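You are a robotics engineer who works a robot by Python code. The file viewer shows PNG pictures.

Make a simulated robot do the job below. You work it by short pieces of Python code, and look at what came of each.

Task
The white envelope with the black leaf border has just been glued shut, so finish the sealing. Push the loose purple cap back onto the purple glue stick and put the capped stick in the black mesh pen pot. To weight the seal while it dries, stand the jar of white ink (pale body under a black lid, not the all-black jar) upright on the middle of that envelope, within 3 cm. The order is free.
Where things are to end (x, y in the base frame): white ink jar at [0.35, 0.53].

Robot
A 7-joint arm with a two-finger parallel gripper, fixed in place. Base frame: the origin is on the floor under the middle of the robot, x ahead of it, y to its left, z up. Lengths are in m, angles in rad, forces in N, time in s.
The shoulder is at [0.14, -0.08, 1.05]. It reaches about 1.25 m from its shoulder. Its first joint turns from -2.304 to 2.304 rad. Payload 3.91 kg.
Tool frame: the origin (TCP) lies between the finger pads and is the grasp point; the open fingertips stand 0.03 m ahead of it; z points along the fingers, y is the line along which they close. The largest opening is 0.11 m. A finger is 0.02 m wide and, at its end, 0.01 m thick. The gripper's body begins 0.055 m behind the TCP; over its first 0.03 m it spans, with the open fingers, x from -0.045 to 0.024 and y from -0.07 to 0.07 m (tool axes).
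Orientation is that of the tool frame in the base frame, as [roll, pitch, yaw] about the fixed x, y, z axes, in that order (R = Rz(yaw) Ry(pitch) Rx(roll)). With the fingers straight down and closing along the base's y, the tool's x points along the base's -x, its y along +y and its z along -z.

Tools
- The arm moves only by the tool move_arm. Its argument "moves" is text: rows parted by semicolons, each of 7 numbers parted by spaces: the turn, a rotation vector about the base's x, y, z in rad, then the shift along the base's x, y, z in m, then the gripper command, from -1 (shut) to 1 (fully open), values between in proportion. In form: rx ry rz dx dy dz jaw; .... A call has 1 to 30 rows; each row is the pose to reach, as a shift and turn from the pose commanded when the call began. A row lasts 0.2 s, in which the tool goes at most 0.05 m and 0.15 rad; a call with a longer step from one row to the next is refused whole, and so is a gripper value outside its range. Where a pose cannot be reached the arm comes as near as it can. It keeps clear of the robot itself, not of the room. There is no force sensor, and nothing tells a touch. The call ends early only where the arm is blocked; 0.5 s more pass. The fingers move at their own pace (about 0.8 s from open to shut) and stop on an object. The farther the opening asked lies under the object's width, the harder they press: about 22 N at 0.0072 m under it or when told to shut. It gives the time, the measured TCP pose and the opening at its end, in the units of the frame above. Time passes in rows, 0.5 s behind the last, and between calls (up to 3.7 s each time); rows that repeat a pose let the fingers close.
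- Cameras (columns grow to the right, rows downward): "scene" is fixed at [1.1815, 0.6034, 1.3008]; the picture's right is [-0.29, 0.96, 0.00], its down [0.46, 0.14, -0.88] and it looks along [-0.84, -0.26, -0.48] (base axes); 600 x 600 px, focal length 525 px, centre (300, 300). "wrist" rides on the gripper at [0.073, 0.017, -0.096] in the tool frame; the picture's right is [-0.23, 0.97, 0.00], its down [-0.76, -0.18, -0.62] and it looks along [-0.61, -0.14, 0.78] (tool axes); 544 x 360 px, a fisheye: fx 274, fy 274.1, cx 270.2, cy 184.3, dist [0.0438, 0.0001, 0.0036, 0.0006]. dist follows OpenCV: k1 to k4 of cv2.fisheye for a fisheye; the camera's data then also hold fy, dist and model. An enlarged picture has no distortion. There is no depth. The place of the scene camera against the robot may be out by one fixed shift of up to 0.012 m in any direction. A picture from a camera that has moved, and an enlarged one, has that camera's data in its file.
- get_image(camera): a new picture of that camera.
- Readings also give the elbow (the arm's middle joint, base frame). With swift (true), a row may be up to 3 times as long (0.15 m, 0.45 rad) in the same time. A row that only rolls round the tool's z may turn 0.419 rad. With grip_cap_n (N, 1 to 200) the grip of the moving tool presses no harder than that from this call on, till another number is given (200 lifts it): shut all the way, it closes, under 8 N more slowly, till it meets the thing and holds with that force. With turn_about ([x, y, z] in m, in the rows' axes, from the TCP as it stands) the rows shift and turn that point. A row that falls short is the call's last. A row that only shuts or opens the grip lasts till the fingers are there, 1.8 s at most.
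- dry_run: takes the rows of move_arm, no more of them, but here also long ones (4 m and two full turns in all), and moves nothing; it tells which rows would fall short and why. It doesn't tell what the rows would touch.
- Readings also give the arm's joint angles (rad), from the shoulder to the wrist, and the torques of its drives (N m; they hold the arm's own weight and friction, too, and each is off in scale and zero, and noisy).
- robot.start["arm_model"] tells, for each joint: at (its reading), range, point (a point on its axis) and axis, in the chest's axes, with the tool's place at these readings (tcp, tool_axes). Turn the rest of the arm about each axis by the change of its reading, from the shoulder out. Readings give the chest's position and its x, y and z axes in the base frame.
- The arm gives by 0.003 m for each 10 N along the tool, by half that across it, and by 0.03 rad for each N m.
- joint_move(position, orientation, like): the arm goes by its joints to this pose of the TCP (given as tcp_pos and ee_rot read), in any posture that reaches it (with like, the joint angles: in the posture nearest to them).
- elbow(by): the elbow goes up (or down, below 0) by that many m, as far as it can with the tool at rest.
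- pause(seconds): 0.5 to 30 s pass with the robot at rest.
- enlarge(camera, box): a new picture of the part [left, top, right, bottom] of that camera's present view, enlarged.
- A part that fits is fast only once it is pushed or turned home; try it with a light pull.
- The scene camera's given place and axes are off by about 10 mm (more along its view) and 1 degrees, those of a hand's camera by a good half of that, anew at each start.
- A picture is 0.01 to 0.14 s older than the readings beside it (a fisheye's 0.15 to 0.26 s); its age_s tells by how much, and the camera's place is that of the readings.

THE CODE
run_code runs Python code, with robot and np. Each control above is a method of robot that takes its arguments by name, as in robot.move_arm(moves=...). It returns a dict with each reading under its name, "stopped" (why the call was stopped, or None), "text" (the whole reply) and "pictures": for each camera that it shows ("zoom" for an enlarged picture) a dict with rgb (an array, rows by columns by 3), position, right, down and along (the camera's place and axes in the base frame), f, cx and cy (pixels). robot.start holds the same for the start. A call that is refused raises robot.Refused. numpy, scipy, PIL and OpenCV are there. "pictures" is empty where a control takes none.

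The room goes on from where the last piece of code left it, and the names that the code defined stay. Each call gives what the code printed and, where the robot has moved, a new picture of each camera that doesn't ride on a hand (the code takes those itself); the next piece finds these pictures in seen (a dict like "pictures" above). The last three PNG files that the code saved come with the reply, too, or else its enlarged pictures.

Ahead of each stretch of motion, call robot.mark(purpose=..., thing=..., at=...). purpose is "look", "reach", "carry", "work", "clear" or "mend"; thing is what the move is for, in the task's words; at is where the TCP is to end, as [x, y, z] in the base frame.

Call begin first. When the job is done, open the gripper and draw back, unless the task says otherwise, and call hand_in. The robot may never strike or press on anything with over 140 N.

Request:
begin()

```text
The code runs in /workdir/runs/start0.
time_s: 0.0
tcp_pos: [0.666, 0.1402, 1.1585]
ee_rot: [3.141, 0.001, -3.141]
gripper_width: 0.11
joint angles: [-0.374, 0.138, 0.028, 1.969, -0.005, 1.037, 0.403]
joint torques: [-0.05, -25.23, 1.76, -15.96, -0.52, 0.18, 0.26]
elbow: [0.2506, -0.0358, 1.58]
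chest position: [0.1403, -0.0003, 1.0493]
chest axes: [[1.0, 0.0, -0.0001], [0.0, 1.0, 0.0], [0.0001, 0.0, 1.0]]
at 0 s; pictures: scene
```

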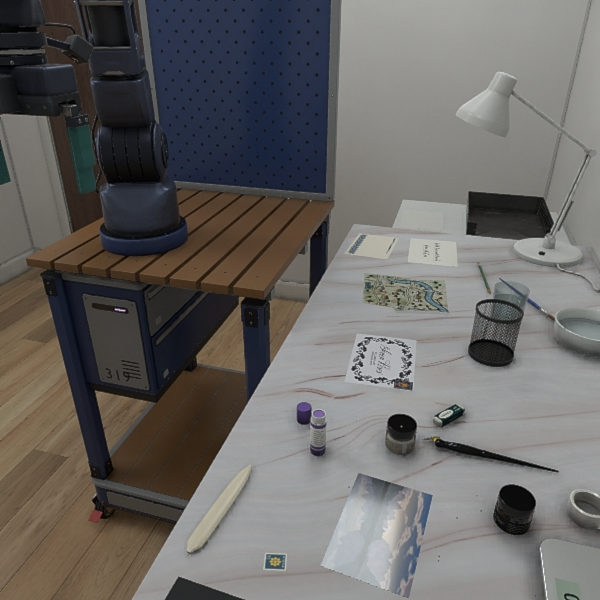

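```python
import pprint
s=robot.start
for k,v in s.items():
    if k!='pictures': print(k, v)
for k,v in s['pictures'].items():
    print(k,{a:(b if a!='rgb' else b.shape) for a,b in v.items()})
from PIL import Image
z1=robot.enlarge(camera='scene',box=[270,370,370,470])
z2=robot.enlarge(camera='scene',box=[330,320,470,460])
w=robot.get_image(camera='wrist')
for n,r in (('z1',z1),('z2',z2),('w',w)):
    for k,v in r['pictures'].items():
        print(k,{a:(b if a!='rgb' else b.shape) for a,b in v.items()})
        Image.fromarray(v['rgb']).save(n+'.png')
```

```text
stopped None
text time_s: 0.0
tcp_pos: [0.666, 0.1402, 1.1585]
ee_rot: [3.141, 0.001, -3.141]
gripper_width: 0.11
joint angles: [-0.374, 0.138, 0.028, 1.969, -0.005, 1.037, 0.403]
joint torques: [-0.05, -25.23, 1.76, -15.96, -0.52, 0.18, 0.26]
elbow: [0.2506, -0.0358, 1.58]
chest position: [0.1403, -0.0003, 1.0493]
chest axes: [[1.0, 0.0, -0.0001], [0.0, 1.0, 0.0], [0.0001, 0.0, 1.0]]
time_s 0.0
tcp_pos [0.666, 0.1402, 1.1585]
ee_rot [3.141, 0.001, -3.141]
gripper_width 0.11
joint angles [-0.374, 0.138, 0.028, 1.969, -0.005, 1.037, 0.403]
joint torques [-0.05, -25.23, 1.76, -15.96, -0.52, 0.18, 0.26]
elbow [0.2506, -0.0358, 1.58]
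chest position [0.1403, -0.0003, 1.0493]
chest axes [[1.0, 0.0, -0.0001], [0.0, 1.0, 0.0], [0.0001, 0.0, 1.0]]
arm_model {'at': [-0.37298, 0.13753, 0.02775, 1.96803, -0.00454, 1.03585, 0.40282], 'range': [[-2.25147, 2.25147], [-1.46608, 2.05949], [-2.56563, 2.56563], [0.03491, 2.56563], [-2.86234, 2.86234], [-2.00713, 2.00713], [-3.00197, 3.00197]], 'point': [[0.0, -0.08, -0.1698], [-0.0001, -0.08, 0.0002], [0.0206, -0.0719, 0.1609], [0.1095, -0.0357, 0.5298], [0.257, 0.0268, 0.4867], [0.5257, 0.1413, 0.3138], [0.5257, 0.1413, 0.2438]], 'axis': [[0.0001, 0.0, -1.0], [-0.3644, 0.9312, 0.0], [0.1275, 0.0499, 0.9906], [-0.3899, 0.9209, 0.0038], [0.7916, 0.3372, -0.5095], [-0.392, 0.92, -0.0002], [0.0003, -0.0001, -1.0]], 'slides': [False, False, False, False, False, False, False], 'tcp': [0.5257, 0.1413, 0.1088], 'tool_axes': [[-1.0, 0.0, -0.0003], [0.0, 1.0, -0.0001], [0.0003, -0.0001, -1.0]]}
scene {'position': array([1.1815, 0.6034, 1.3008]), 'right': array([-0.294 ,  0.9558,  0.    ]), 'down': array([ 0.4556,  0.1402, -0.8791]), 'along': array([-0.8402, -0.2584, -0.4767]), 'f': 524.6, 'cx': 300.0, 'cy': 300.0, 'age_s': 0.128, 'rgb': (600, 600, 3)}
wrist {'position': array([0.5944, 0.1582, 1.2547]), 'right': array([ 2.276e-01,  9.737e-01, -2.000e-04]), 'down': array([ 0.761 , -0.1778,  0.6238]), 'along': array([ 0.6074, -0.1422, -0.7815]), 'f': 274.0, 'cx': 270.2, 'cy': 184.3, 'fy': 274.1, 'dist': array([0.0438, 0.0001, 0.0036, 0.0006]), 'model': 'fisheye', 'age_s': 0.229, 'rgb': (360, 544, 3)}
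zoom {'position': array([1.1815, 0.6034, 1.3008]), 'right': array([-0.294 ,  0.9558,  0.    ]), 'down': array([ 0.4556,  0.1402, -0.8791]), 'along': array([-0.8402, -0.2584, -0.4767]), 'f': 3147.5, 'cx': 180.0, 'cy': -420.0, 'age_s': 0.128, 'rgb': (600, 600, 3)}
zoom {'position': array([1.1815, 0.6034, 1.3008]), 'right': array([-0.294 ,  0.9558,  0.    ]), 'down': array([ 0.4556,  0.1402, -0.8791]), 'along': array([-0.8402, -0.2584, -0.4767]), 'f': 2248.2, 'cx': -128.6, 'cy': -85.7, 'age_s': 0.128, 'rgb': (600, 600, 3)}
wrist {'position': array([0.5944, 0.1582, 1.2547]), 'right': array([ 2.276e-01,  9.737e-01, -2.000e-04]), 'down': array([ 0.761 , -0.1778,  0.6238]), 'along': array([ 0.6074, -0.1422, -0.7815]), 'f': 274.0, 'cx': 270.2, 'cy': 184.3, 'fy': 274.1, 'dist': array([0.0438, 0.0001, 0.0036, 0.0006]), 'model': 'fisheye', 'age_s': 0.229, 'rgb': (360, 544, 3)}
at 0 s; pictures: z1.png, z2.png, w.png
```

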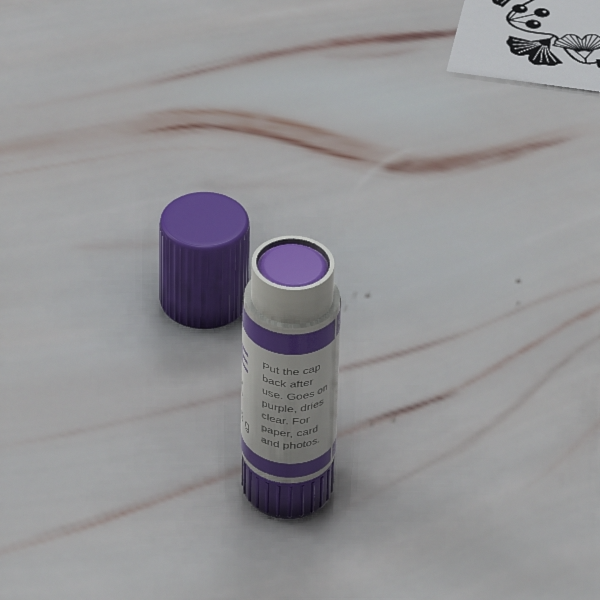

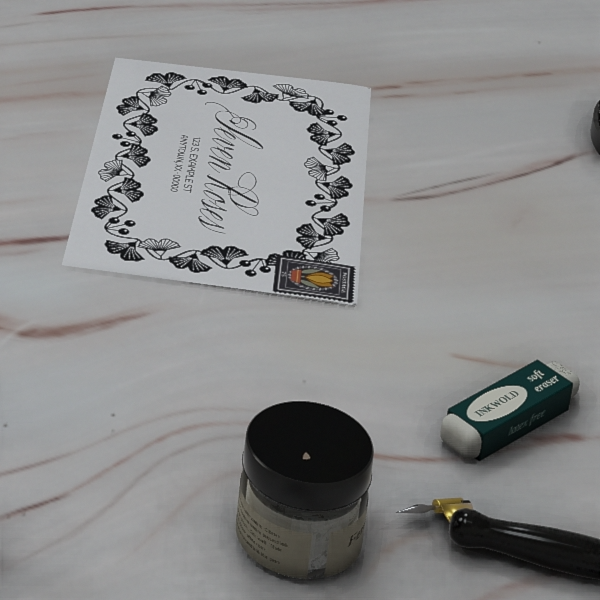

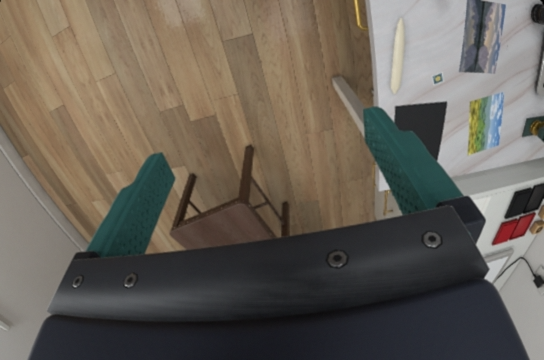

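```python
import cv2
from scipy.spatial.transform import Rotation as Rot
np.set_printoptions(precision=4,suppress=True)
def ray(p,u,v):
    fx=p['f'];fy=p.get('fy',fx)
    x=(u-p['cx'])/fx;y=(v-p['cy'])/fy
    if p.get('model')=='fisheye':
        rd=np.hypot(x,y);k=p['dist'];th=rd
        for i in range(30):
            th=rd/(1+k[0]*th**2+k[1]*th**4+k[2]*th**6+k[3]*th**8)
        d=np.array([x/max(rd,1e-9)*np.sin(th),y/max(rd,1e-9)*np.sin(th),np.cos(th)])
    else: d=np.array([x,y,1.])
    d=d[0]*p['right']+d[1]*p['down']+d[2]*p['along']
    return np.array(p['position']),d/np.linalg.norm(d)
def proj(p,X):
    d=np.array(X)-p['position'];c=np.array([d@p['right'],d@p['down'],d@p['along']])
    fx=p['f'];fy=p.get('fy',fx)
    if p.get('model')=='fisheye':
        r=np.hypot(c[0],c[1]);th=np.arctan2(r,c[2]);k=p['dist']
        rd=th*(1+k[0]*th**2+k[1]*th**4+k[2]*th**6+k[3]*th**8)
        return np.array([p['cx']+fx*rd*c[0]/r,p['cy']+fy*rd*c[1]/r])
    return np.array([p['cx']+fx*c[0]/c[2],p['cy']+fy*c[1]/c[2]])
def onz(p,u,v,z):
    o,d=ray(p,u,v);return o+d*(z-o[2])/d[2]
def tri(rs):
    A=np.zeros((3,3));b=np.zeros(3)
    for o,d in rs:
        M=np.eye(3)-np.outer(d,d);A+=M;b+=M@o
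    X=np.linalg.solve(A,b)
    return X,[np.linalg.norm(np.cross(X-o,d)) for o,d in rs]
S0=robot.start['pictures']['scene'];W0=w['pictures']['wrist']
Z1=z1['pictures']['zoom'];Z2=z2['pictures']['zoom']
wz=robot.enlarge(camera='wrist',box=[370,0,544,174])['pictures']['zoom']
sz=robot.enlarge(camera='scene',box=[160,440,320,600])['pictures']['zoom']
pz=robot.enlarge(camera='scene',box=[440,250,570,380])['pictures']['zoom']
Image.fromarray(wz['rgb']).save('a.png');Image.fromarray(sz['rgb']).save('b.png');Image.fromarray(pz['rgb']).save('c.png')
print({a:(b if a!='rgb' else b.shape) for a,b in wz.items()})
print(tri([ray(S0,275,562),ray(W0,438,78)]))
```

```text
{'position': array([0.5944, 0.1582, 1.2547]), 'right': array([ 0.2276,  0.9737, -0.0002]), 'down': array([ 0.761 , -0.1778,  0.6238]), 'along': array([ 0.6074, -0.1422, -0.7815]), 'f': 258.4, 'cx': -10.3, 'cy': 553.9, 'age_s': 0.229, 'rgb': (544, 544, 3)}
(array([0.805 , 0.4647, 0.7347]), [np.float64(0.008480119773303943), np.float64(0.008480119773303893)])
at 0 s; pictures: a.png, b.png, c.png
```

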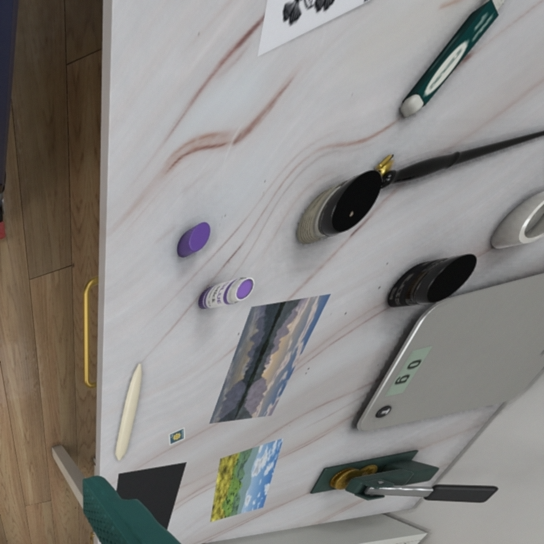

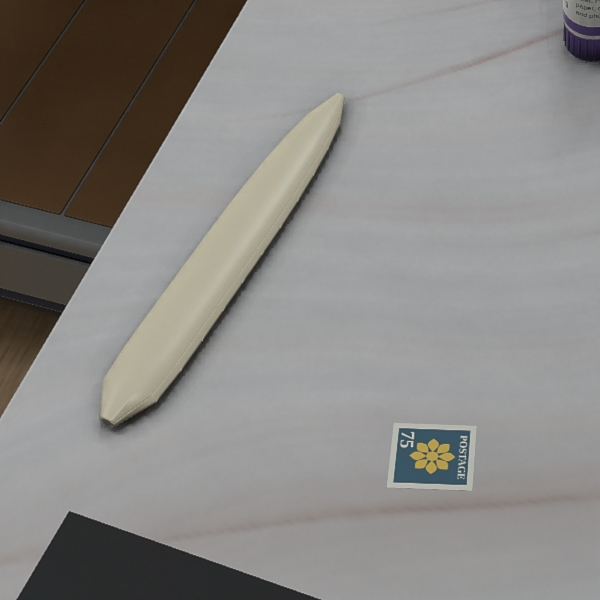

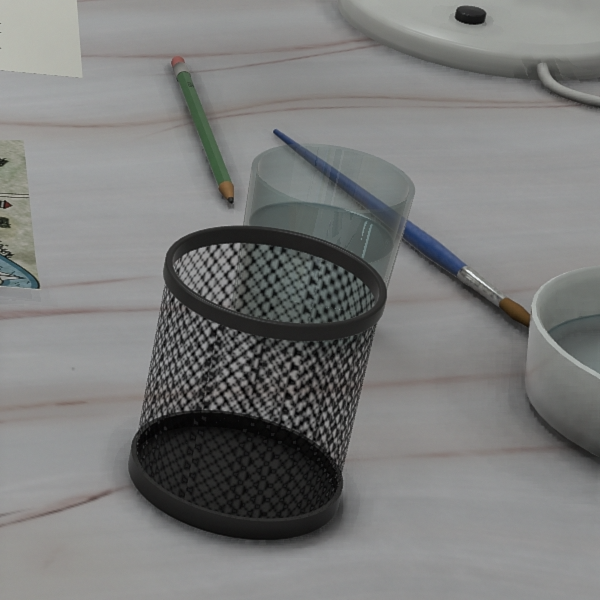

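```python
pairs={'stamp':((sz,432,456),(wz,177,436.5)),
'foldertip':((sz,341,94),(wz,139,363)),
'folderend':((sz,108,424),(wz,119,460)),
'captop':((Z1,204.5,219),(wz,199,236)),
'sticktop':((Z1,293,263),(wz,244.5,289)),
'envcorner':((Z2,62,266),(wz,258,56)),
'jarlid':((Z2,308,443),(wz,357,201)),
'blackcorner':((sz,70,512),(wz,119,474)),
}
for k,(a,b) in pairs.items():
    print(k,tri([ray(*a),ray(*b)]))
for z in (0.72,0.73,0.74,0.75):
    c=[onz(Z2,*p,z) for p in ((115,58),(371,87),(355,306),(62,266))]
    print(z,np.mean(c,0),[np.linalg.norm(c[i]-c[i-1]) for i in range(4)])
    print('  pot',onz(pz,236,482,z),'cap',onz(Z1,204,300,z),'stick',onz(Z1,288,489,z),'jar',onz(Z2,300,535,z))
```

```text
stamp (array([0.8061, 0.4648, 0.7365]), [np.float64(0.007814113930181187), np.float64(0.007814113930181034)])
foldertip (array([0.673 , 0.3813, 0.7363]), [np.float64(0.008342260287820062), np.float64(0.008342260287820154)])
folderend (array([0.8273, 0.3627, 0.7368]), [np.float64(0.007366973950083422), np.float64(0.007366973950083533)])
captop (array([0.5541, 0.4252, 0.7615]), [np.float64(0.009189388199984539), np.float64(0.009189388199984756)])
sticktop (array([0.6156, 0.4648, 0.8068]), [np.float64(0.008662978821578314), np.float64(0.008662978821578493)])
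envcorner (array([0.4389, 0.4653, 0.736 ]), [np.float64(0.010011162058673298), np.float64(0.010011162058673246)])
jarlid (array([0.5684, 0.5785, 0.7804]), [np.float64(0.00943708914600294), np.float64(0.009437089146002789)])
blackcorner (array([0.8574, 0.3654, 0.7361]), [np.float64(0.0071840934846194434), np.float64(0.007184093484619405)])
0.72 [0.3419 0.511  0.72  ] [np.float64(0.16849334552187878), np.float64(0.12182920967819191), np.float64(0.1695468758185938), np.float64(0.12116376764958259)]
  pot [0.261  0.7102 0.72  ] cap [0.5489 0.4157 0.72  ] stick [0.6101 0.4562 0.72  ] jar [0.5595 0.5731 0.72  ]
0.73 [0.3564 0.5126 0.73  ] [np.float64(0.16559228929732844), np.float64(0.119731599318719), np.float64(0.16662768029830122), np.float64(0.1190776146253129)]
  pot [0.2769 0.7084 0.73  ] cap [0.5598 0.4189 0.73  ] stick [0.62   0.4588 0.73  ] jar [0.5702 0.5737 0.73  ]
0.74 [0.3708 0.5142 0.74  ] [np.float64(0.16269123307277825), np.float64(0.11763398895924591), np.float64(0.16370848477800856), np.float64(0.11699146160104315)]
  pot [0.2927 0.7065 0.74  ] cap [0.5707 0.4222 0.74  ] stick [0.6298 0.4613 0.74  ] jar [0.5809 0.5742 0.74  ]
0.75 [0.3853 0.5157 0.75  ] [np.float64(0.15979017684822802), np.float64(0.1155363785997729), np.float64(0.16078928925771604), np.float64(0.11490530857677363)]
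  pot [0.3086 0.7047 0.75  ] cap [0.5816 0.4254 0.75  ] stick [0.6397 0.4638 0.75  ] jar [0.5916 0.5747 0.75  ]
at 0 s; pictures: none, as the robot has not moved
```

```python
for k,(a,b) in {'nibtip':((Z2,397,512),(wz,392,156)),'eraserend':((Z2,460,437),(wz,411,105)),'penfront':((Z2,463,527),(wz,388,178))}.items():
    print(k,tri([ray(*a),ray(*b)]))
R0=Rot.from_euler('xyz',[np.pi,0,np.pi])
def Rturn(a): return Rot.from_rotvec([0,0,a])*R0
cmd={'p':np.array(robot.start['tcp_pos']),'R':Rot.from_euler('xyz',robot.start['ee_rot']),'j':1.0}
def jaw(wd): return float(np.clip(wd/0.055-1,-1,1))
def bez(P,t):
    P=[np.array(x,float) for x in P]
    while len(P)>1: P=[(1-t)*P[i]+t*P[i+1] for i in range(len(P)-1)]
    return P[0]
def plan(pts,R=None,j=None,vmax=0.04,wmax=0.11,hold=0,nmin=2,jspan=(0,1),rspan=(0,1)):
    P=[cmd['p']]+[np.array(x,float) for x in pts]
    R=cmd['R'] if R is None else R; j=cmd['j'] if j is None else j
    ts=np.linspace(0,1,400);C=np.array([bez(P,t) for t in ts])
    L=np.r_[0,np.cumsum(np.linalg.norm(np.diff(C,axis=0),axis=1))]
    rv=(R*cmd['R'].inv()).as_rotvec()
    for n in range(nmin,31):
        u=np.arange(1,n+1)/n
        tt=np.linspace(0,1,1001);v=np.minimum(1,np.minimum(tt/0.25,(1-tt)/0.3))+0.08
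        ss=np.r_[0,np.cumsum((v[1:]+v[:-1])/2)];ss/=ss[-1]
        s=np.interp(u,tt,ss)
        Q=np.array([np.interp(s*L[-1],L,C[:,i]) for i in range(3)]).T if L[-1]>1e-9 else np.tile(P[0],(n,1))
        sr=np.clip((s-rspan[0])/(rspan[1]-rspan[0]),0,1)
        if np.max(np.linalg.norm(np.diff(np.vstack([P[0],Q]),axis=0),axis=1))<=vmax and np.max(np.diff(np.r_[0,sr]))*np.linalg.norm(rv)<=wmax: break
    sj=np.clip((s-jspan[0])/(jspan[1]-jspan[0]),0,1)
    rows=[np.r_[rv*sr[i],Q[i]-P[0],cmd['j']+(j-cmd['j'])*sj[i]] for i in range(n)]
    rows+= [rows[-1]]*hold
    return '; '.join(' '.join('%.5f'%x for x in r) for r in rows),P[-1],R,j
LOG=[]
def go(pts,R=None,j=None,cap=None,**kw):
    m,p,R,j=plan(pts,R,j,**kw)
    r=robot.move_arm(moves=m) if cap is None else robot.move_arm(moves=m,grip_cap_n=cap)
    cmd.update(p=p,R=R,j=j);LOG.append(r)
    print('rows',m.count(';')+1,'stopped',r['stopped'],'cmd',p);print(r['text'])
    return r
m,_,_,_=plan([[0.62,0.40,1.10],[0.572,0.55,1.0],[0.570,0.570,0.92]],Rturn(1.3),jaw(0.075))
print(m.count(';')+1)
print(robot.dry_run(moves=m)['text'])
```

```text
nibtip (array([0.5449, 0.6161, 0.7476]), [np.float64(0.018843130662931466), np.float64(0.018843130662931522)])
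eraserend (array([0.5059, 0.6288, 0.7431]), [np.float64(0.008955504559810439), np.float64(0.008955504559810645)])
penfront (array([0.5553, 0.6337, 0.7461]), [np.float64(0.0097719991453517), np.float64(0.009771999145351729)])
18
every row is in reach
at 0 s; pictures: scene
```

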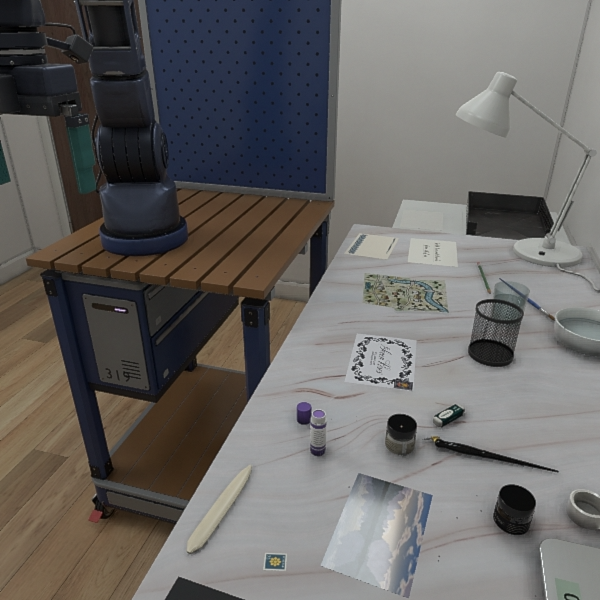

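```python
robot.mark(purpose='reach',thing='jar of white ink',at=[0.569,0.577,0.778])
r=go([[0.62,0.40,1.10],[0.572,0.56,1.0],[0.570,0.574,0.89]],Rturn(1.3),jaw(0.075))
def save(p,n): Image.fromarray(p['rgb']).save(n+'.png')
def wimg(): return robot.get_image(camera='wrist')['pictures']['wrist']
def zoom(cam,box): return robot.enlarge(camera=cam,box=[int(round(b)) for b in box])['pictures']['zoom']
def zat(cam,p,X,h):
    u,v=proj(p,X);H,Wd=p['rgb'].shape[:2]
    u=np.clip(u,h,Wd-h);v=np.clip(v,h,H-h)
    return zoom(cam,[u-h,v-h,u+h,v+h])
W1=wimg();save(W1,'a')
W1z=zat('wrist',W1,[0.569,0.577,0.76],60);save(W1z,'b')
print({a:(b if a!='rgb' else b.shape) for a,b in W1z.items()})
```

```text
rows 19 stopped None cmd [0.57  0.574 0.89 ]
time_s: 4.3
tcp_pos: [0.5693, 0.5754, 0.8909]
ee_rot: [3.14, -0.001, -1.844]
gripper_width: 0.0757
joint angles: [-0.756, 0.775, 0.34, 1.609, -0.323, 0.815, -0.068]
joint torques: [-0.1, -47.21, 6.05, -13.82, -0.47, 0.12, 0.16]
elbow: [0.424, 0.2109, 1.4058]
joints allow a turn about the tool's z of: [4.014, -3.491]
chest position: [0.1403, -0.0003, 1.0493]
chest axes: [[1.0, 0.0, -0.0001], [0.0, 1.0, 0.0], [0.0001, 0.0, 1.0]]
{'position': array([0.5352, 0.5105, 0.9862]), 'right': array([-0.8762,  0.482 ,  0.0021]), 'down': array([0.3785, 0.6854, 0.6221]), 'along': array([ 0.2984,  0.5459, -0.783 ]), 'f': 1068.1, 'cx': 259.2, 'cy': 689.9, 'age_s': 0.235, 'rgb': (544, 544, 3)}
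at 4 s; pictures: scene, a.png, b.png
```

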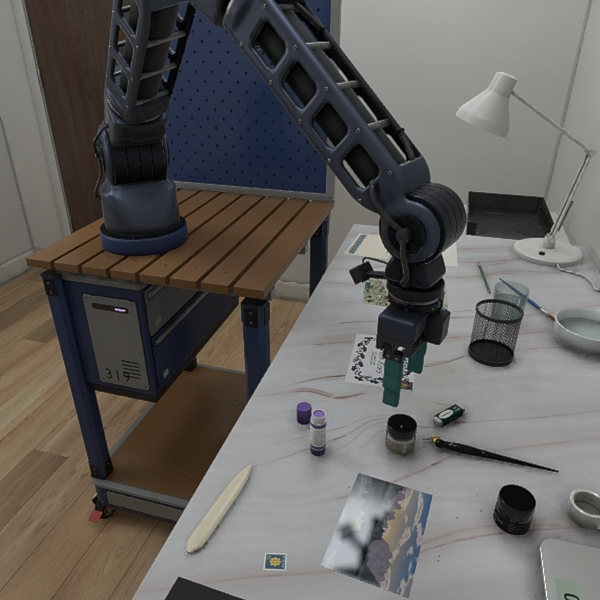

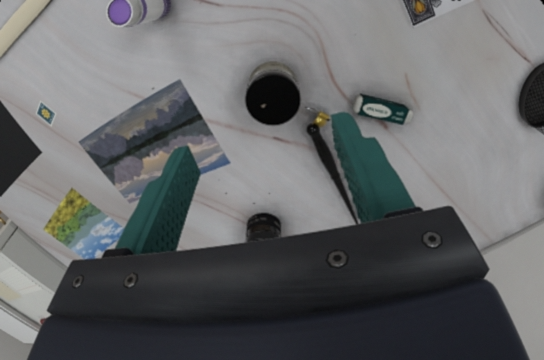

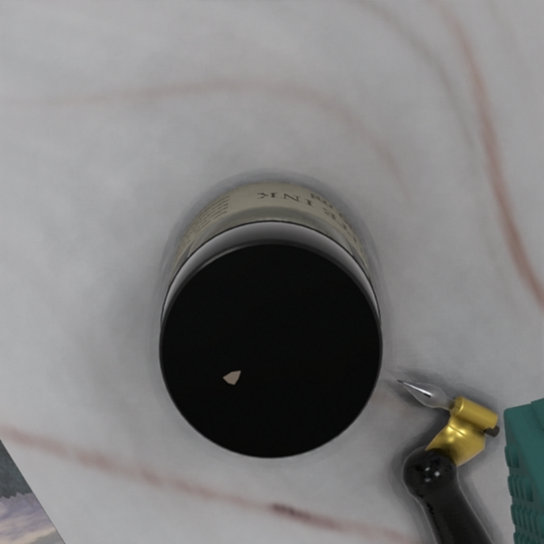

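```python
VIEWS=[]
def grab(name,boxes=None):
    base=wimg()
    if boxes is None:
        boxes=[[x,y,x+120,y+120] for x in (32,122,212,302,392) for y in (0,100)]
    tiles=[zoom('wrist',b) for b in boxes]
    r=LOG[-1]
    VIEWS.append(dict(name=name,base=base,tiles=tiles,tcp=np.array(r['tcp_pos']),rot=np.array(r['ee_rot']),cmd=dict(cmd),q=np.array(r['joint angles'])))
    return VIEWS[-1]
V1=grab('abovejar')
ST=[zoom('scene',[x,y,x+120,y+120]) for x in (180,280,380,480) for y in (280,380,480)]
for t in V1['tiles']: print(t['f'],t['cx'],t['cy'])
Image.fromarray(np.vstack([np.hstack([V1['tiles'][i*2+j]['rgb'] for i in range(5)]) for j in range(2)])).resize((2040,816)).save('a.png')
G1=zoom('scene',[350,320,450,420]);save(G1,'b')
```

```text
608.4 826.0 668.0
771.0 896.2 365.1
872.7 620.3 752.3
1073.8 655.0 381.3
987.9 264.0 779.4
1191.4 263.4 384.1
866.4 -89.2 751.2
1064.3 -124.5 380.6
595.1 -285.8 663.0
757.3 -358.4 364.5
at 4 s; pictures: b.png
```

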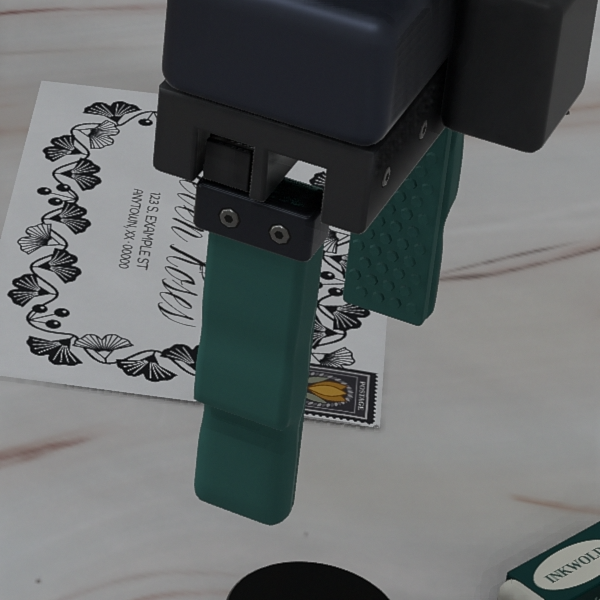

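```python
def projN(p,X):
    d=X-p['position'];c=np.stack([d@p['right'],d@p['down'],d@p['along']],-1)
    fx=p['f'];fy=p.get('fy',fx)
    if p.get('model')=='fisheye':
        r=np.hypot(c[...,0],c[...,1]);th=np.arctan2(r,c[...,2]);k=p['dist']
        rd=th*(1+k[0]*th**2+k[1]*th**4+k[2]*th**6+k[3]*th**8)
        return p['cx']+fx*rd*c[...,0]/r,p['cy']+fy*rd*c[...,1]/r
    z=np.where(c[...,2]>1e-3,c[...,2],np.nan)
    return np.nan_to_num(p['cx']+fx*c[...,0]/z,nan=-1e4),np.nan_to_num(p['cy']+fy*c[...,1]/z,nan=-1e4)
MX0,MY1,RES=0.15,0.90,0.0006
def ortho(pics,z=0.735,x0=MX0,y1=MY1,nx=1300,ny=950,res=RES):
    xs=x0+np.arange(nx)*res;ys=y1-np.arange(ny)*res
    X=np.stack(list(np.meshgrid(xs,ys))+[np.full((ny,nx),z)],-1)
    out=np.zeros((ny,nx,3),np.uint8);best=np.zeros((ny,nx))
    for p in pics:
        u,v=projN(p,X);H,Wd=p['rgb'].shape[:2]
        ok=(u>1)&(u<Wd-2)&(v>1)&(v<H-2)&(p['f']>best)
        im=cv2.remap(p['rgb'],(u-0.5).astype(np.float32),(v-0.5).astype(np.float32),cv2.INTER_LINEAR)
        out[ok]=im[ok];best[ok]=p['f']
    return out
OS=ortho([S0]+ST[:0]+[Z1,Z2,sz,pz]);OS2=ortho([S0]+ST);O0=ortho([W0,wz]);O1=ortho([V1['base']]+V1['tiles'])
for n,o in (('a',OS2),('b',O0),('c',O1)): Image.fromarray(o).resize((1040,760)).save(n+'.png')
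```

```text
at 4 s; pictures: a.png, b.png, c.png
```

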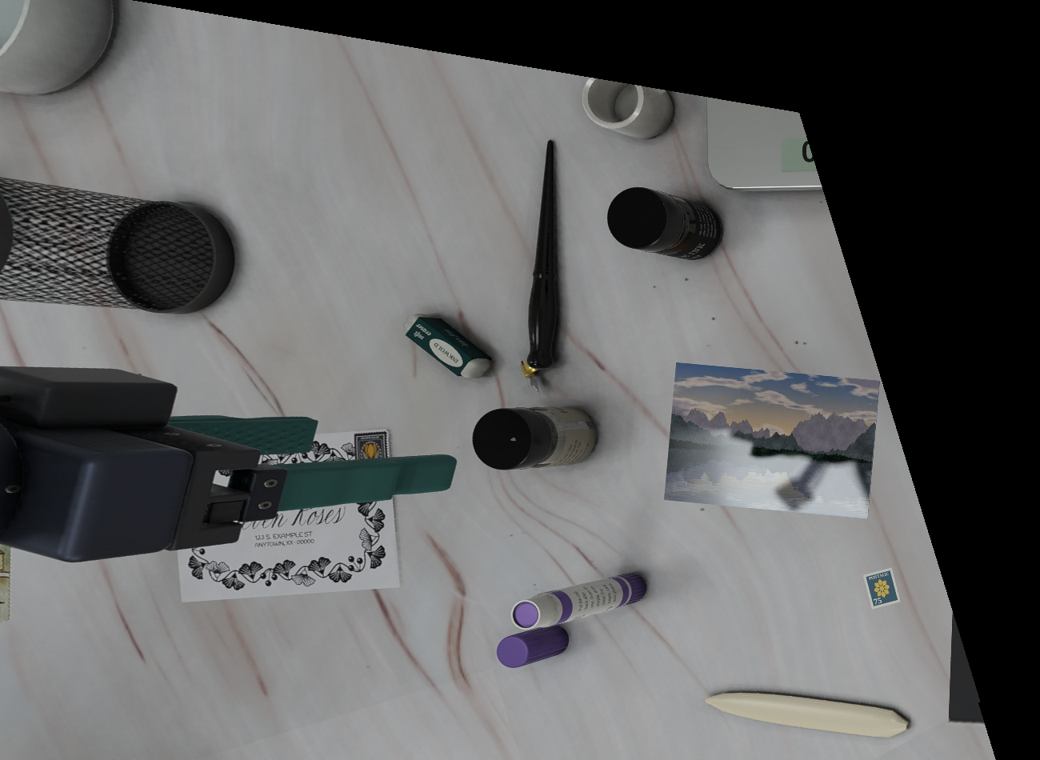

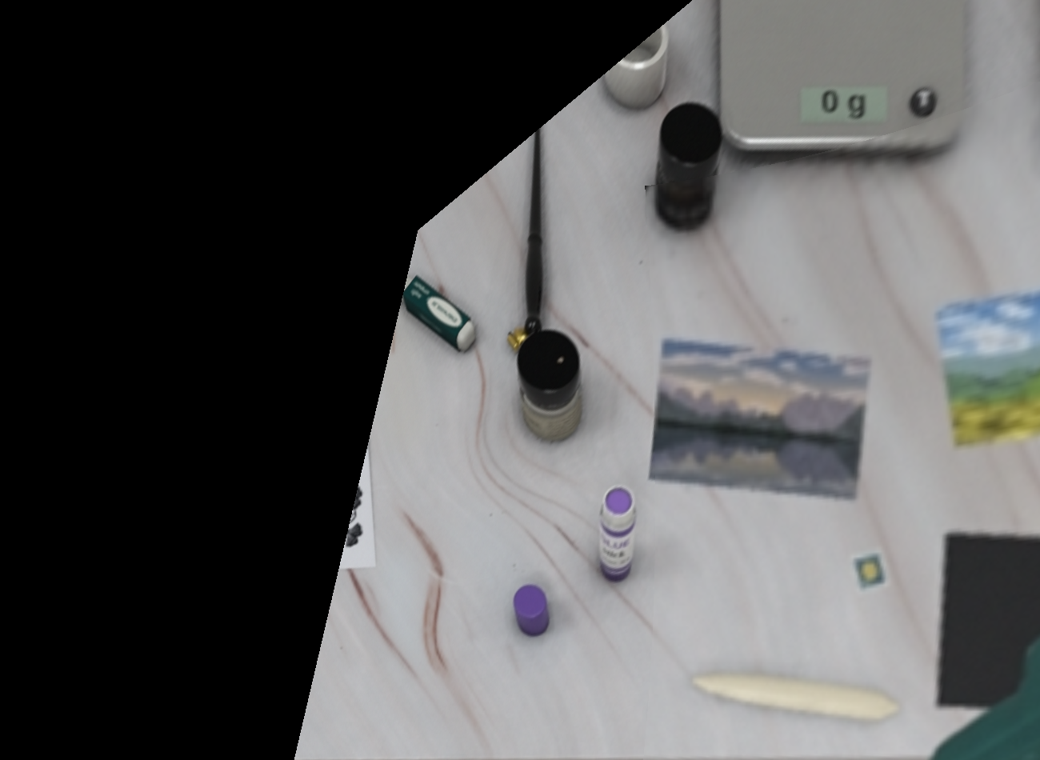

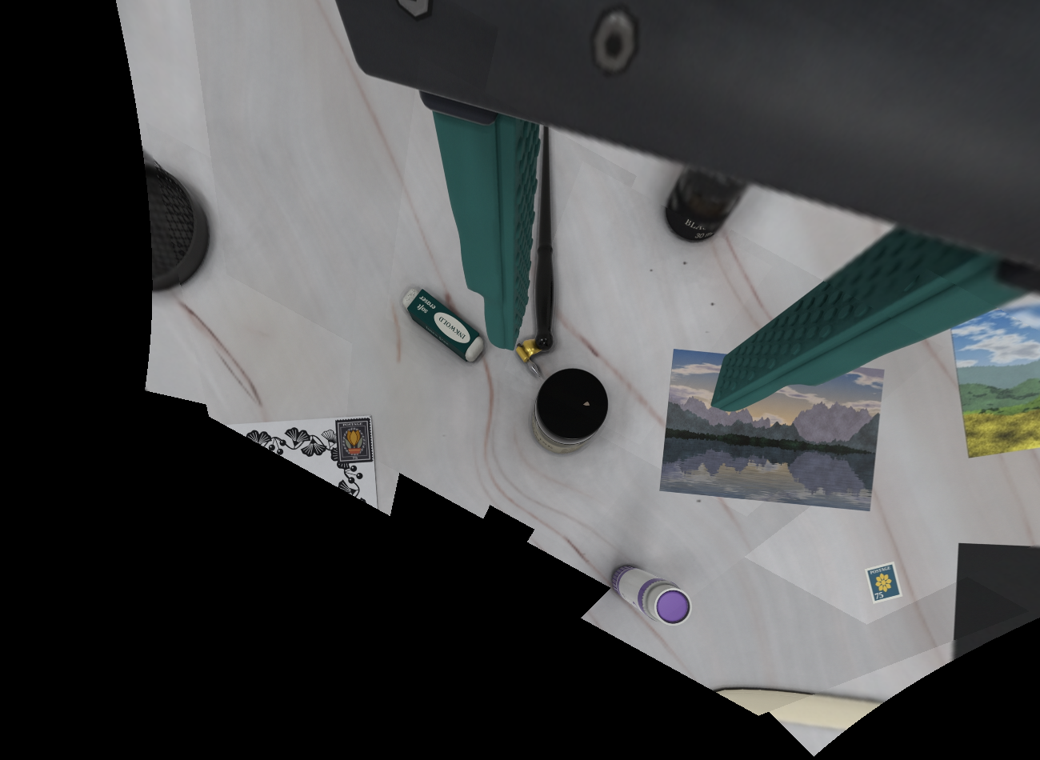

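```python
from scipy.optimize import least_squares
def tool_of(rd): return np.array(rd['tcp_pos']),Rot.from_euler('xyz',rd['ee_rot'])
CAMS={'S':dict(p=S0,kind='s'),'0':dict(p=W0,kind='w',T=tool_of(robot.start)),'1':dict(p=V1['base'],kind='w',T=tool_of(LOG[0]))}
def m2w(u,v,z=0.735): return np.array([MX0+u/0.8*RES,MY1-v/0.8*RES,z])
def camdir(c,X):
    p=CAMS[c]['p'];d=X-p['position'];d=d/np.linalg.norm(d);return np.array([d@p['right'],d@p['down'],d@p['along']])
OBS=[]  # name, cam, dir in camera axes, sigma, on plane
def addm(name,plane,**kw):
    for c,uv in kw.items():
        c=c.lstrip('_');OBS.append((name,c,camdir(c,m2w(*uv)),0.001/np.linalg.norm(m2w(*uv)-CAMS[c]['p']['position']),plane))
addm('pcTL',1,S=(676,363),_0=(663,339),_1=(673,349))
addm('pcTR',1,S=(880,380),_0=(871,358),_1=(884,369))
addm('pcBL',1,S=(664,499),_0=(649,478),_1=(660,490))
addm('pcBR',1,S=(868,518),_0=(856,498),_1=(870,511))
addm('stamp',1,S=(882,588),_0=(870,571),_1=(883,582))
addm('black',1,S=(949,721),_0=(938,706))
addm('envBR',1,S=(400,586),_0=(376,566))
addm('envTR',1,S=(389,429),_1=(371,415))
addm('sp1',1,S=(714,318),_1=(712,304))
addm('sp2',1,S=(687,279),_1=(685,263))
addm('sp3',1,S=(655,286),_0=(641,262),_1=(651,270))
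addm('lidmark',0,S=(513,440),_0=(560,360),_1=(586,404))
addm('sticktop',0,S=(525,614),_0=(618,500),_1=(673,606))
addm('captop',0,S=(513,652),_0=(530,600))
addm('oval',0,S=(445,352),_0=(443,310),_1=(453,327))
addm('lidc',0,S=(501,438),_0=(548,361),_1=(572,403))
def cam_pose(c,par):
    C=CAMS[c];p=C['p'];Rc=np.stack([p['right'],p['down'],p['along']],1)
    if C['kind']=='s':
        return p['position']+par['s'][:3],Rc@Rot.from_rotvec(par['s'][3:]).as_matrix()
    t,R=C['T'];n=par.get(c,np.zeros(6))
    o=p['position']+R.apply(par['w'][:3]);Rc=Rc@Rot.from_rotvec(par['w'][3:]).as_matrix()
    dR=Rot.from_rotvec(n[3:])
    return t+n[:3]+dR.apply(o-t),dR.as_matrix()@Rc
EXTRA=[]
def ba(verbose=True):
    names=sorted({o[0] for o in OBS});ws=[c for c in CAMS if CAMS[c]['kind']=='w']
    pl={o[0]:o[4] for o in OBS}
    X0=[]
    for n in names:
        rs=[]
        for o in OBS:
            if o[0]==n:
                p=CAMS[o[1]]['p'];rs.append((p['position'],np.stack([p['right'],p['down'],p['along']],1)@o[2]))
        X0.append(rs[0][0]+rs[0][1]*(0.735-rs[0][0][2])/rs[0][1][2] if pl[n] else tri(rs)[0])
    k=13+6*len(ws)
    def un(x):
        par={'s':x[:6],'w':x[6:12],'z':x[12]}
        for i,c in enumerate(ws): par[c]=x[13+6*i:19+6*i]
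        return par,dict(zip(names,x[k:].reshape(-1,3)))
    def res(x):
        par,P=un(x);po={c:cam_pose(c,par) for c in CAMS};r=[]
        for n,c,d,sg,_ in OBS:
            o,R=po[c];e=R.T@(P[n]-o);r.append((e/np.linalg.norm(e)-d)/sg)
        r.append([(P[n][2]-par['z'])/0.0003 for n in names if pl[n]])
        r+= [par['s'][:3]/0.012,par['s'][3:]/0.015,par['w'][:3]/0.005,par['w'][3:]/0.009]
        for c in ws: r+=[par[c][:3]/0.0005,par[c][3:]/0.0015]
        for f in EXTRA: r.append(f(par,P,po))
        return np.concatenate(r)
    x0=np.r_[np.zeros(12),0.735,np.zeros(6*len(ws)),np.ravel(X0)]
    s=least_squares(res,x0,loss='soft_l1',f_scale=2,x_scale=0.001)
    par,P=un(s.x);sd=np.sqrt(np.diag(np.linalg.pinv(s.jac.T@s.jac)))
    if verbose:
        print('cost',s.cost,'n',len(OBS));print(par);print('sd',sd[:13])
        for n in names:
            if not pl[n]: print(n,P[n])
    return par,P,s
par,P,sol=ba()
FR=zoom('wrist',[310,95,380,165]);FL=zoom('wrist',[145,130,215,200])
Image.fromarray(np.hstack([FL['rgb'],FR['rgb']])).save('a.png')
```

```text
cost 3.9893869003436455 n 42
{'s': array([-0.0036,  0.0046,  0.0023,  0.0089,  0.0093,  0.0036]), 'w': array([-0.0029,  0.003 ,  0.0004, -0.0012, -0.0045,  0.0004]), 'z': np.float64(0.7432090553912022), '0': array([ 0.    , -0.    , -0.    ,  0.    ,  0.0001,  0.0001]), '1': array([-0.    , -0.    ,  0.    ,  0.    , -0.0002, -0.0002])}
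sd [0.0067 0.0067 0.0059 0.0045 0.0071 0.0057 0.0031 0.0025 0.0047 0.0043
 0.0049 0.0054 0.0054]
captop [0.5551 0.4304 0.7702]
lidc [0.5687 0.5833 0.7863]
lidmark [0.577  0.5824 0.7871]
oval [0.4925 0.6456 0.7569]
sticktop [0.615  0.4695 0.8143]
at 4 s; pictures: a.png
```

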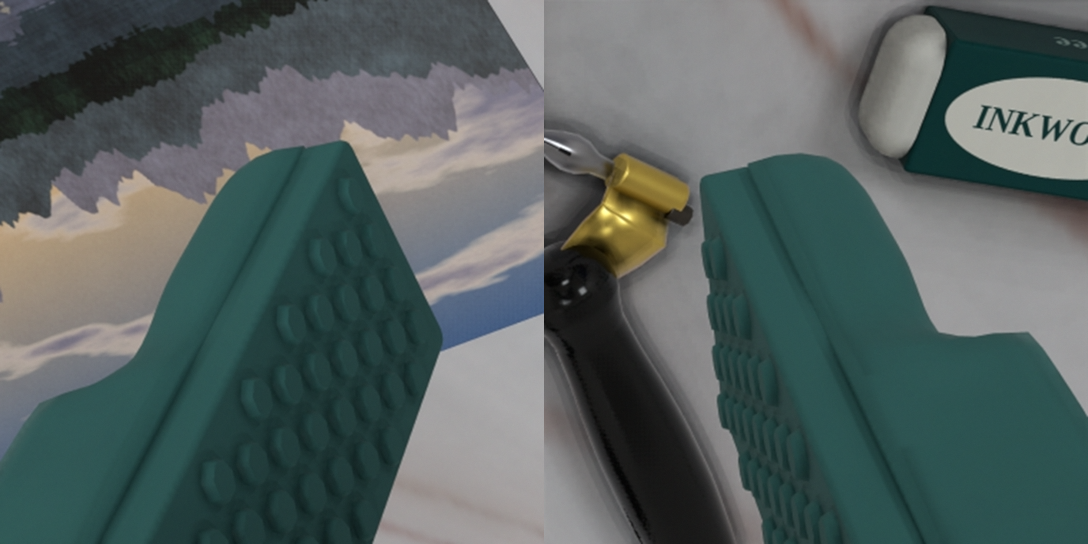

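```python
def fix(p,c,par):
    o,R=cam_pose(c,par);q=dict(p);q.update(position=o,right=R[:,0],down=R[:,1],along=R[:,2]);return q
def pdir(p,u,v):
    o,d=ray(p,u,v);return np.array([d@p['right'],d@p['down'],d@p['along']])
def toolpt(c,par,x):
    t,R=CAMS[c]['T'];n=par.get(c,np.zeros(6));return t+n[:3]+Rot.from_rotvec(n[3:]).apply(R.apply(x))
h=0.0757/2+0.0005
TOOLOBS=[('1','1',FL,(347,141),(0.0095,-h,0.03),0.0006),('1','1',FL,(443,340),(-0.0095,-h,0.03),0.0006),('1','1',FR,(156,178),(0.0095,h,0.03),0.0006),
('S','1',G1,(384,314),(0,h,0.03),0.0007),('S','1',G1,(243,517),(0,-h-0.0085,0.029),0.001)]
for c,ct,p,uv,x,sg in TOOLOBS: print(uv,proj(p,toolpt(ct,{},x)),proj(fix(p,c,par),toolpt(ct,par,x)))
def toolres(par,P,po):
    r=[]
    for c,ct,p,uv,x,sg in TOOLOBS:
        o,R=po[c];e=R.T@(toolpt(ct,par,x)-o);L=np.linalg.norm(e);r.append((e/L-pdir(p,*uv))*L/sg)
    return np.concatenate(r)
EXTRA[:]=[toolres]
par,P,sol=ba()
for c,ct,p,uv,x,sg in TOOLOBS: print(uv,proj(fix(p,c,par),toolpt(ct,par,x)))
q=fix(W1z,'1',par);zl=P['lidc'][2]
print(onz(q,271,351,zl),np.linalg.norm(onz(q,160,351,zl)-onz(q,382,351,zl)))
c=[onz(fix(Z2,'S',par),*p,par['z']) for p in ((115,58),(371,87),(355,306),(62,266))]
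print(np.mean(c,0),[np.linalg.norm(c[i]-c[i-1]) for i in range(4)])
```

```text
(347, 141) [424.2257 139.7373] [379.5792 115.5527]
(443, 340) [514.4417 336.4371] [474.7462 315.83  ]
(156, 178) [241.3222 178.4006] [205.3518 148.0594]
(384, 314) [420.7998 246.3334] [370.5941 284.4332]
(243, 517) [278.0774 430.6555] [227.0166 470.9342]
cost 11.066328695770615 n 42
{'s': array([-0.0179,  0.0001,  0.0008,  0.008 ,  0.0089,  0.0003]), 'w': array([-0.0005,  0.0073, -0.0017,  0.0011, -0.0066, -0.0047]), 'z': np.float64(0.7499610040798669), '0': array([-0.    ,  0.    , -0.0001, -0.0002,  0.    ,  0.0006]), '1': array([ 0.    , -0.    ,  0.0001, -0.0001, -0.    , -0.0004])}
sd [0.0027 0.0043 0.0035 0.0044 0.0054 0.0042 0.0008 0.0006 0.0008 0.0035
 0.0033 0.0024 0.0011]
captop [0.5507 0.4293 0.7766]
lidc [0.5637 0.5797 0.7927]
lidmark [0.5718 0.5789 0.7934]
oval [0.4886 0.6407 0.7637]
sticktop [0.6097 0.4682 0.8199]
(347, 141) [353.0611 141.9203]
(443, 340) [447.1186 335.9124]
(156, 178) [148.1015 187.5105]
(384, 314) [383.8395 315.2579]
(243, 517) [237.7767 508.0484]
[0.5633 0.5784 0.7927] 0.041376039923253345
[0.3503 0.5219 0.75  ] [np.float64(0.16411299185478115), np.float64(0.11733033103977729), np.float64(0.16522026961339487), np.float64(0.11638717490275333)]
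at 4 s; pictures: none, as the robot has not moved
```

```python
r=go([[0.564,0.578,0.86],[0.564,0.578,0.791]],j=jaw(0.064),vmax=0.03)
V2=grab('atjar');save(V2['base'],'a')
G2=zoom('scene',[350,360,450,460]);save(G2,'b')
J2=zoom('wrist',[190,90,350,250]);save(J2,'c')
```

```text
rows 5 stopped None cmd [0.564 0.578 0.791]
time_s: 6.0
tcp_pos: [0.5625, 0.578, 0.7935]
ee_rot: [-3.139, 0.002, -1.844]
gripper_width: 0.068
joint angles: [-0.799, 0.89, 0.291, 1.614, -0.365, 0.688, -0.024]
joint torques: [0.43, -48.83, 6.33, -12.69, -0.32, 0.21, 0.13]
elbow: [0.443, 0.2481, 1.3586]
joints allow a turn about the tool's z of: [4.014, -3.491]
chest position: [0.1402, -0.0003, 1.0493]
chest axes: [[1.0, 0.0, 0.0], [0.0, 1.0, 0.0], [0.0, 0.0, 1.0]]
at 6 s; pictures: scene, a.png, b.png, c.png
```

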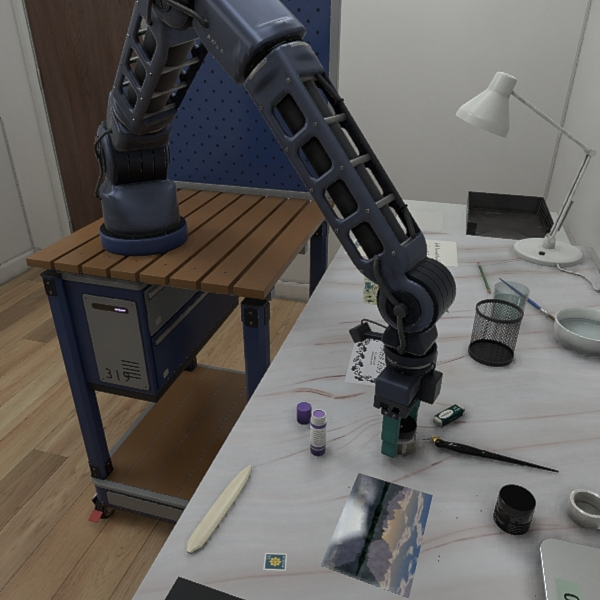

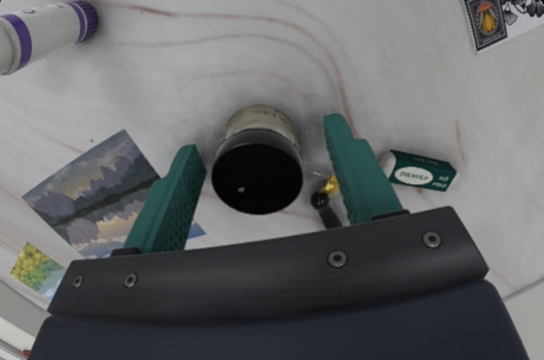

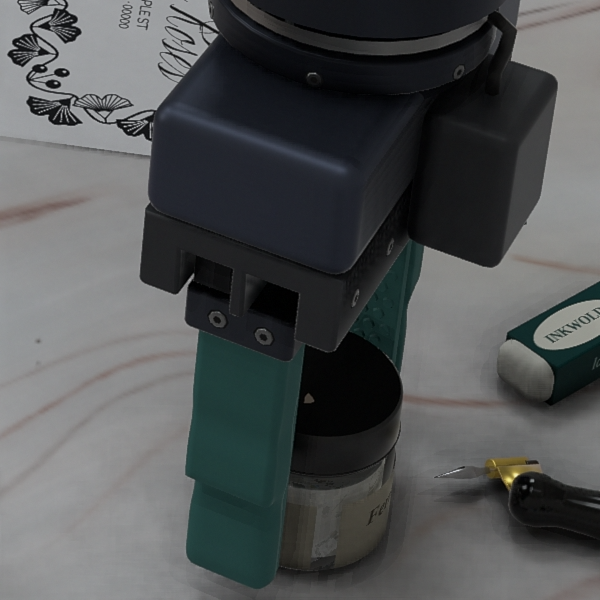

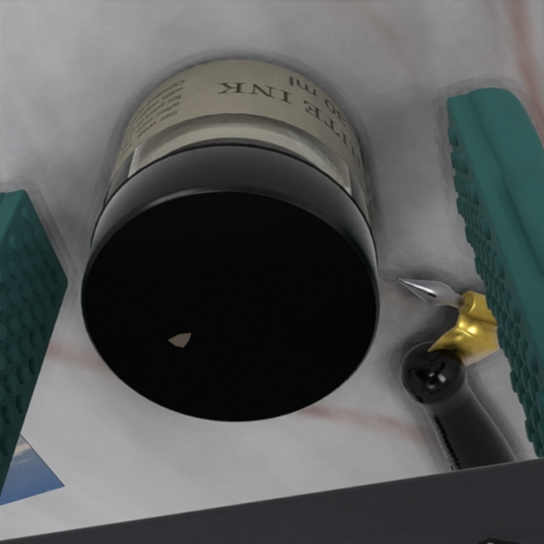

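```python
g=robot.get_image(camera='wrist');print(g['text']);print(g.keys())
p=g['pictures']['wrist'];print(p['position'],V2['base']['position'],J2['position'],[t['position'] for t in V2['tiles'][:3]])
# camera-in-tool as given
def cam_in_tool(c):
    t,R=CAMS[c]['T'];p=CAMS[c]['p']
    return R.inv().apply(p['position']-t),R.inv().as_matrix()@np.stack([p['right'],p['down'],p['along']],1)
print(cam_in_tool('0'));print(cam_in_tool('1'))
```

```text
taken
dict_keys(['stopped', 'text', 'taken', 'pictures'])
[0.5269 0.5142 0.8885] [0.5269 0.5142 0.8885] [0.5269 0.5142 0.8885] [array([0.5269, 0.5142, 0.8885]), array([0.5269, 0.5142, 0.8885]), array([0.5269, 0.5142, 0.8885])]
(array([ 0.0715,  0.0181, -0.0963]), array([[-0.2282, -0.7615, -0.6065],
       [ 0.9736, -0.1779, -0.143 ],
       [ 0.001 , -0.6231,  0.782 ]]))
(array([ 0.0718,  0.0155, -0.0952]), array([[-0.2277, -0.7615, -0.6069],
       [ 0.9738, -0.1785, -0.1413],
       [-0.0008, -0.6231,  0.7822]]))
at 6 s; pictures: none, as the robot has not moved
```

```python
CT=np.array([0.073,0.017,-0.096]);CR=Rot.from_matrix((cam_in_tool('0')[1]+cam_in_tool('1')[1])/2)
def T_from(p):
    Rc=Rot.from_matrix(np.stack([p['right'],p['down'],p['along']],1));R=Rc*CR.inv()
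    return p['position']-R.apply(CT),R
def addcam(c,p): CAMS[c]=dict(p=p,kind='w',T=T_from(p))
addcam('0',W0);addcam('1',V1['base']);addcam('2',V2['base'])
for c in '012': print(CAMS[c]['T'][0],CAMS[c]['T'][1].as_euler('xyz'))
def addp(name,plane,c,p,uv,sg): OBS.append((name,c,pdir(p,*uv),sg,plane))
addp('lidmark',0,'2',J2,(181,340),0.002)
addp('pcTL',1,'2',J2,(65,486),0.002)
addp('nib',0,'2',J2,(398,279),0.002);addp('nib',0,'1',W1z,(398,380),0.0015);addp('nib',0,'S',G2,(435,477),0.0006)
addp('pcBL',1,'2',V2['base'],(125.5,129),0.003)
addp('pcBR',1,'2',V2['base'],(22,197),0.003)
addp('envTR',1,'2',V2['base'],(476,56),0.003)
addp('oval',0,'2',V2['base'],(413,177),0.004)
par,P,sol=ba()
q=fix(J2,'2',par);zl=P['lidmark'][2]
pts=np.array([onz(q,*uv,zl) for uv in ((82,300),(379,300),(232,421),(228,192),(120,380),(340,381))])
def circ(pts):
    A=np.c_[2*pts[:,:2],np.ones(len(pts))];s=np.linalg.lstsq(A,(pts[:,:2]**2).sum(1),rcond=None)[0]
    return s[:2],np.sqrt(s[2]+s[0]**2+s[1]**2)
c,rad=circ(pts);print(c,rad,zl)
t,R=CAMS['2']['T'];print('in tool',R.inv().apply(np.r_[c,zl]-toolpt('2',par,[0,0,0])))
```

```text
[0.6675 0.1412 1.1588] [-3.1413  0.0008 -3.1413]
[0.571  0.5762 0.8901] [ 3.1391 -0.0008 -1.8437]
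[0.5632 0.5801 0.7927] [-3.1386  0.0021 -1.8424]
cost 14.90742458721735 n 51
{'s': array([-0.0147,  0.0006,  0.0017,  0.0078,  0.0102,  0.    ]), 'w': array([-0.0014,  0.0057, -0.0013,  0.0012, -0.0047, -0.0029]), 'z': np.float64(0.7489579097452921), '0': array([-0.    ,  0.0001, -0.0001,  0.    ,  0.0002,  0.0004]), '1': array([-0.0002,  0.0004,  0.0005,  0.0004,  0.    , -0.0007]), '2': array([ 0.0002, -0.0006, -0.0003, -0.0003, -0.0002,  0.0004])}
sd [0.0026 0.004  0.0035 0.0043 0.005  0.0041 0.0007 0.0006 0.0008 0.0032
 0.003  0.0023 0.001 ]
captop [0.5517 0.4301 0.7755]
lidc [0.5648 0.5811 0.7919]
lidmark [0.573  0.5804 0.7928]
nib [0.5489 0.6122 0.7549]
oval [0.4898 0.6423 0.7628]
sticktop [0.611 0.469 0.819]
[0.5648 0.5802] 0.020499863655446888 0.7927780924328174
in tool [-0.001  -0.0011 -0.0004]
at 6 s; pictures: none, as the robot has not moved
```

```python
def grip(j,cap=None):
    m='0 0 0 0 0 0 %.4f'%j
    r=robot.move_arm(moves=m) if cap is None else robot.move_arm(moves=m,grip_cap_n=cap)
    cmd['j']=j;LOG.append(r);print(r['text']);return r
r=grip(-1)
V3=grab('jarheld',boxes=[[190,90,350,250]]);save(V3['base'],'a');print(T_from(V3['base'])[0])
```

```text
time_s: 7.0
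tcp_pos: [0.5627, 0.5782, 0.7932]
ee_rot: [-3.139, 0.0, -1.844]
gripper_width: 0.0431
joint angles: [-0.799, 0.892, 0.291, 1.613, -0.365, 0.689, -0.024]
joint torques: [-1.24, -49.35, 6.15, -11.96, -0.5, 0.14, 0.25]
elbow: [0.443, 0.2481, 1.3586]
joints allow a turn about the tool's z of: [4.014, -3.491]
chest position: [0.1403, -0.0003, 1.0493]
chest axes: [[1.0, 0.0, -0.0001], [0.0, 1.0, 0.0], [0.0001, 0.0, 1.0]]
[0.5633 0.5803 0.7925]
at 7 s; pictures: scene, a.png
```

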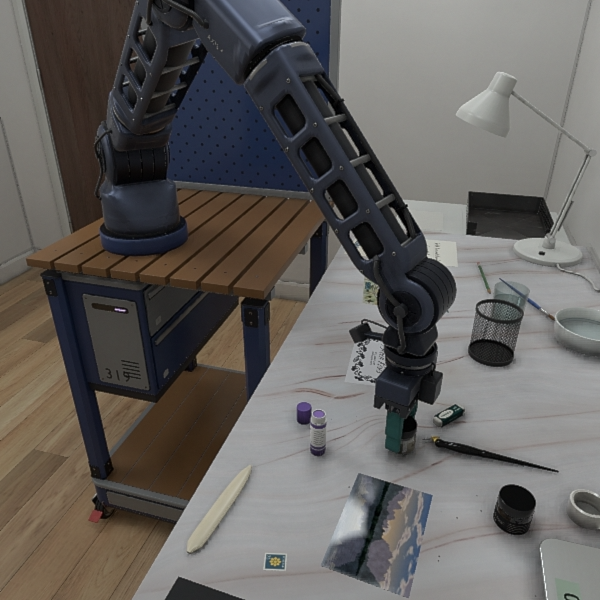

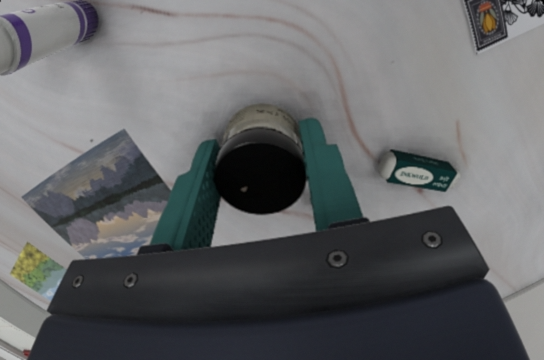

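```python
c=[onz(fix(Z2,'S',par),*p,par['z']) for p in ((115,58),(371,87),(355,306),(62,266))];print('envelope middle',np.mean(c,0))
def multi(segs,cap=None):
    keep=dict(cmd);rows=[]
    for s in segs:
        s=dict(s);pts=s.pop('pts');m,p,R,j=plan(pts,s.pop('R',None),s.pop('j',None),**s)
        for row in m.split(';'):
            x=np.array(row.split(),float)
            rows.append(np.r_[(Rot.from_rotvec(x[:3])*cmd['R']*keep['R'].inv()).as_rotvec(),cmd['p']+x[3:6]-keep['p'],x[6]])
        cmd.update(p=p,R=R,j=j)
    end=dict(cmd);cmd.update(keep)
    m='; '.join(' '.join('%.5f'%x for x in r) for r in rows)
    r=robot.move_arm(moves=m) if cap is None else robot.move_arm(moves=m,grip_cap_n=cap)
    cmd.update(end);LOG.append(r);print('rows',len(rows),'stopped',r['stopped'],'cmd',cmd['p']);print(r['text']);return r
robot.mark(purpose='carry',thing='jar of white ink',at=[0.351,0.525,0.791])
r=multi([dict(pts=[[0.564,0.578,0.87],[0.46,0.55,0.86],[0.351,0.525,0.87],[0.351,0.525,0.799]],vmax=0.035),dict(pts=[[0.351,0.525,0.7905]],vmax=0.005)])
V4=grab('onenv');save(V4['base'],'a');print(T_from(V4['base'])[0])
G4=zoom('scene',[330,300,430,400]);save(G4,'b')
```

```text
envelope middle [0.3507 0.5233 0.749 ]
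rows 13 stopped None cmd [0.351  0.525  0.7905]
time_s: 10.0
tcp_pos: [0.3497, 0.5261, 0.7943]
ee_rot: [-3.141, 0.002, -1.844]
gripper_width: 0.0431
joint angles: [-1.038, 0.73, 0.248, 1.986, -0.377, 0.468, 0.267]
joint torques: [-0.2, -37.2, 3.18, -8.55, -0.64, -0.11, 0.27]
elbow: [0.3291, 0.2658, 1.4265]
joints allow a turn about the tool's z of: [4.014, -3.84]
chest position: [0.1402, -0.0004, 1.0493]
chest axes: [[1.0, 0.0, 0.0], [0.0, 1.0, 0.0001], [0.0, -0.0001, 1.0]]
[0.3509 0.5268 0.7928]
at 10 s; pictures: scene, a.png, b.png
```

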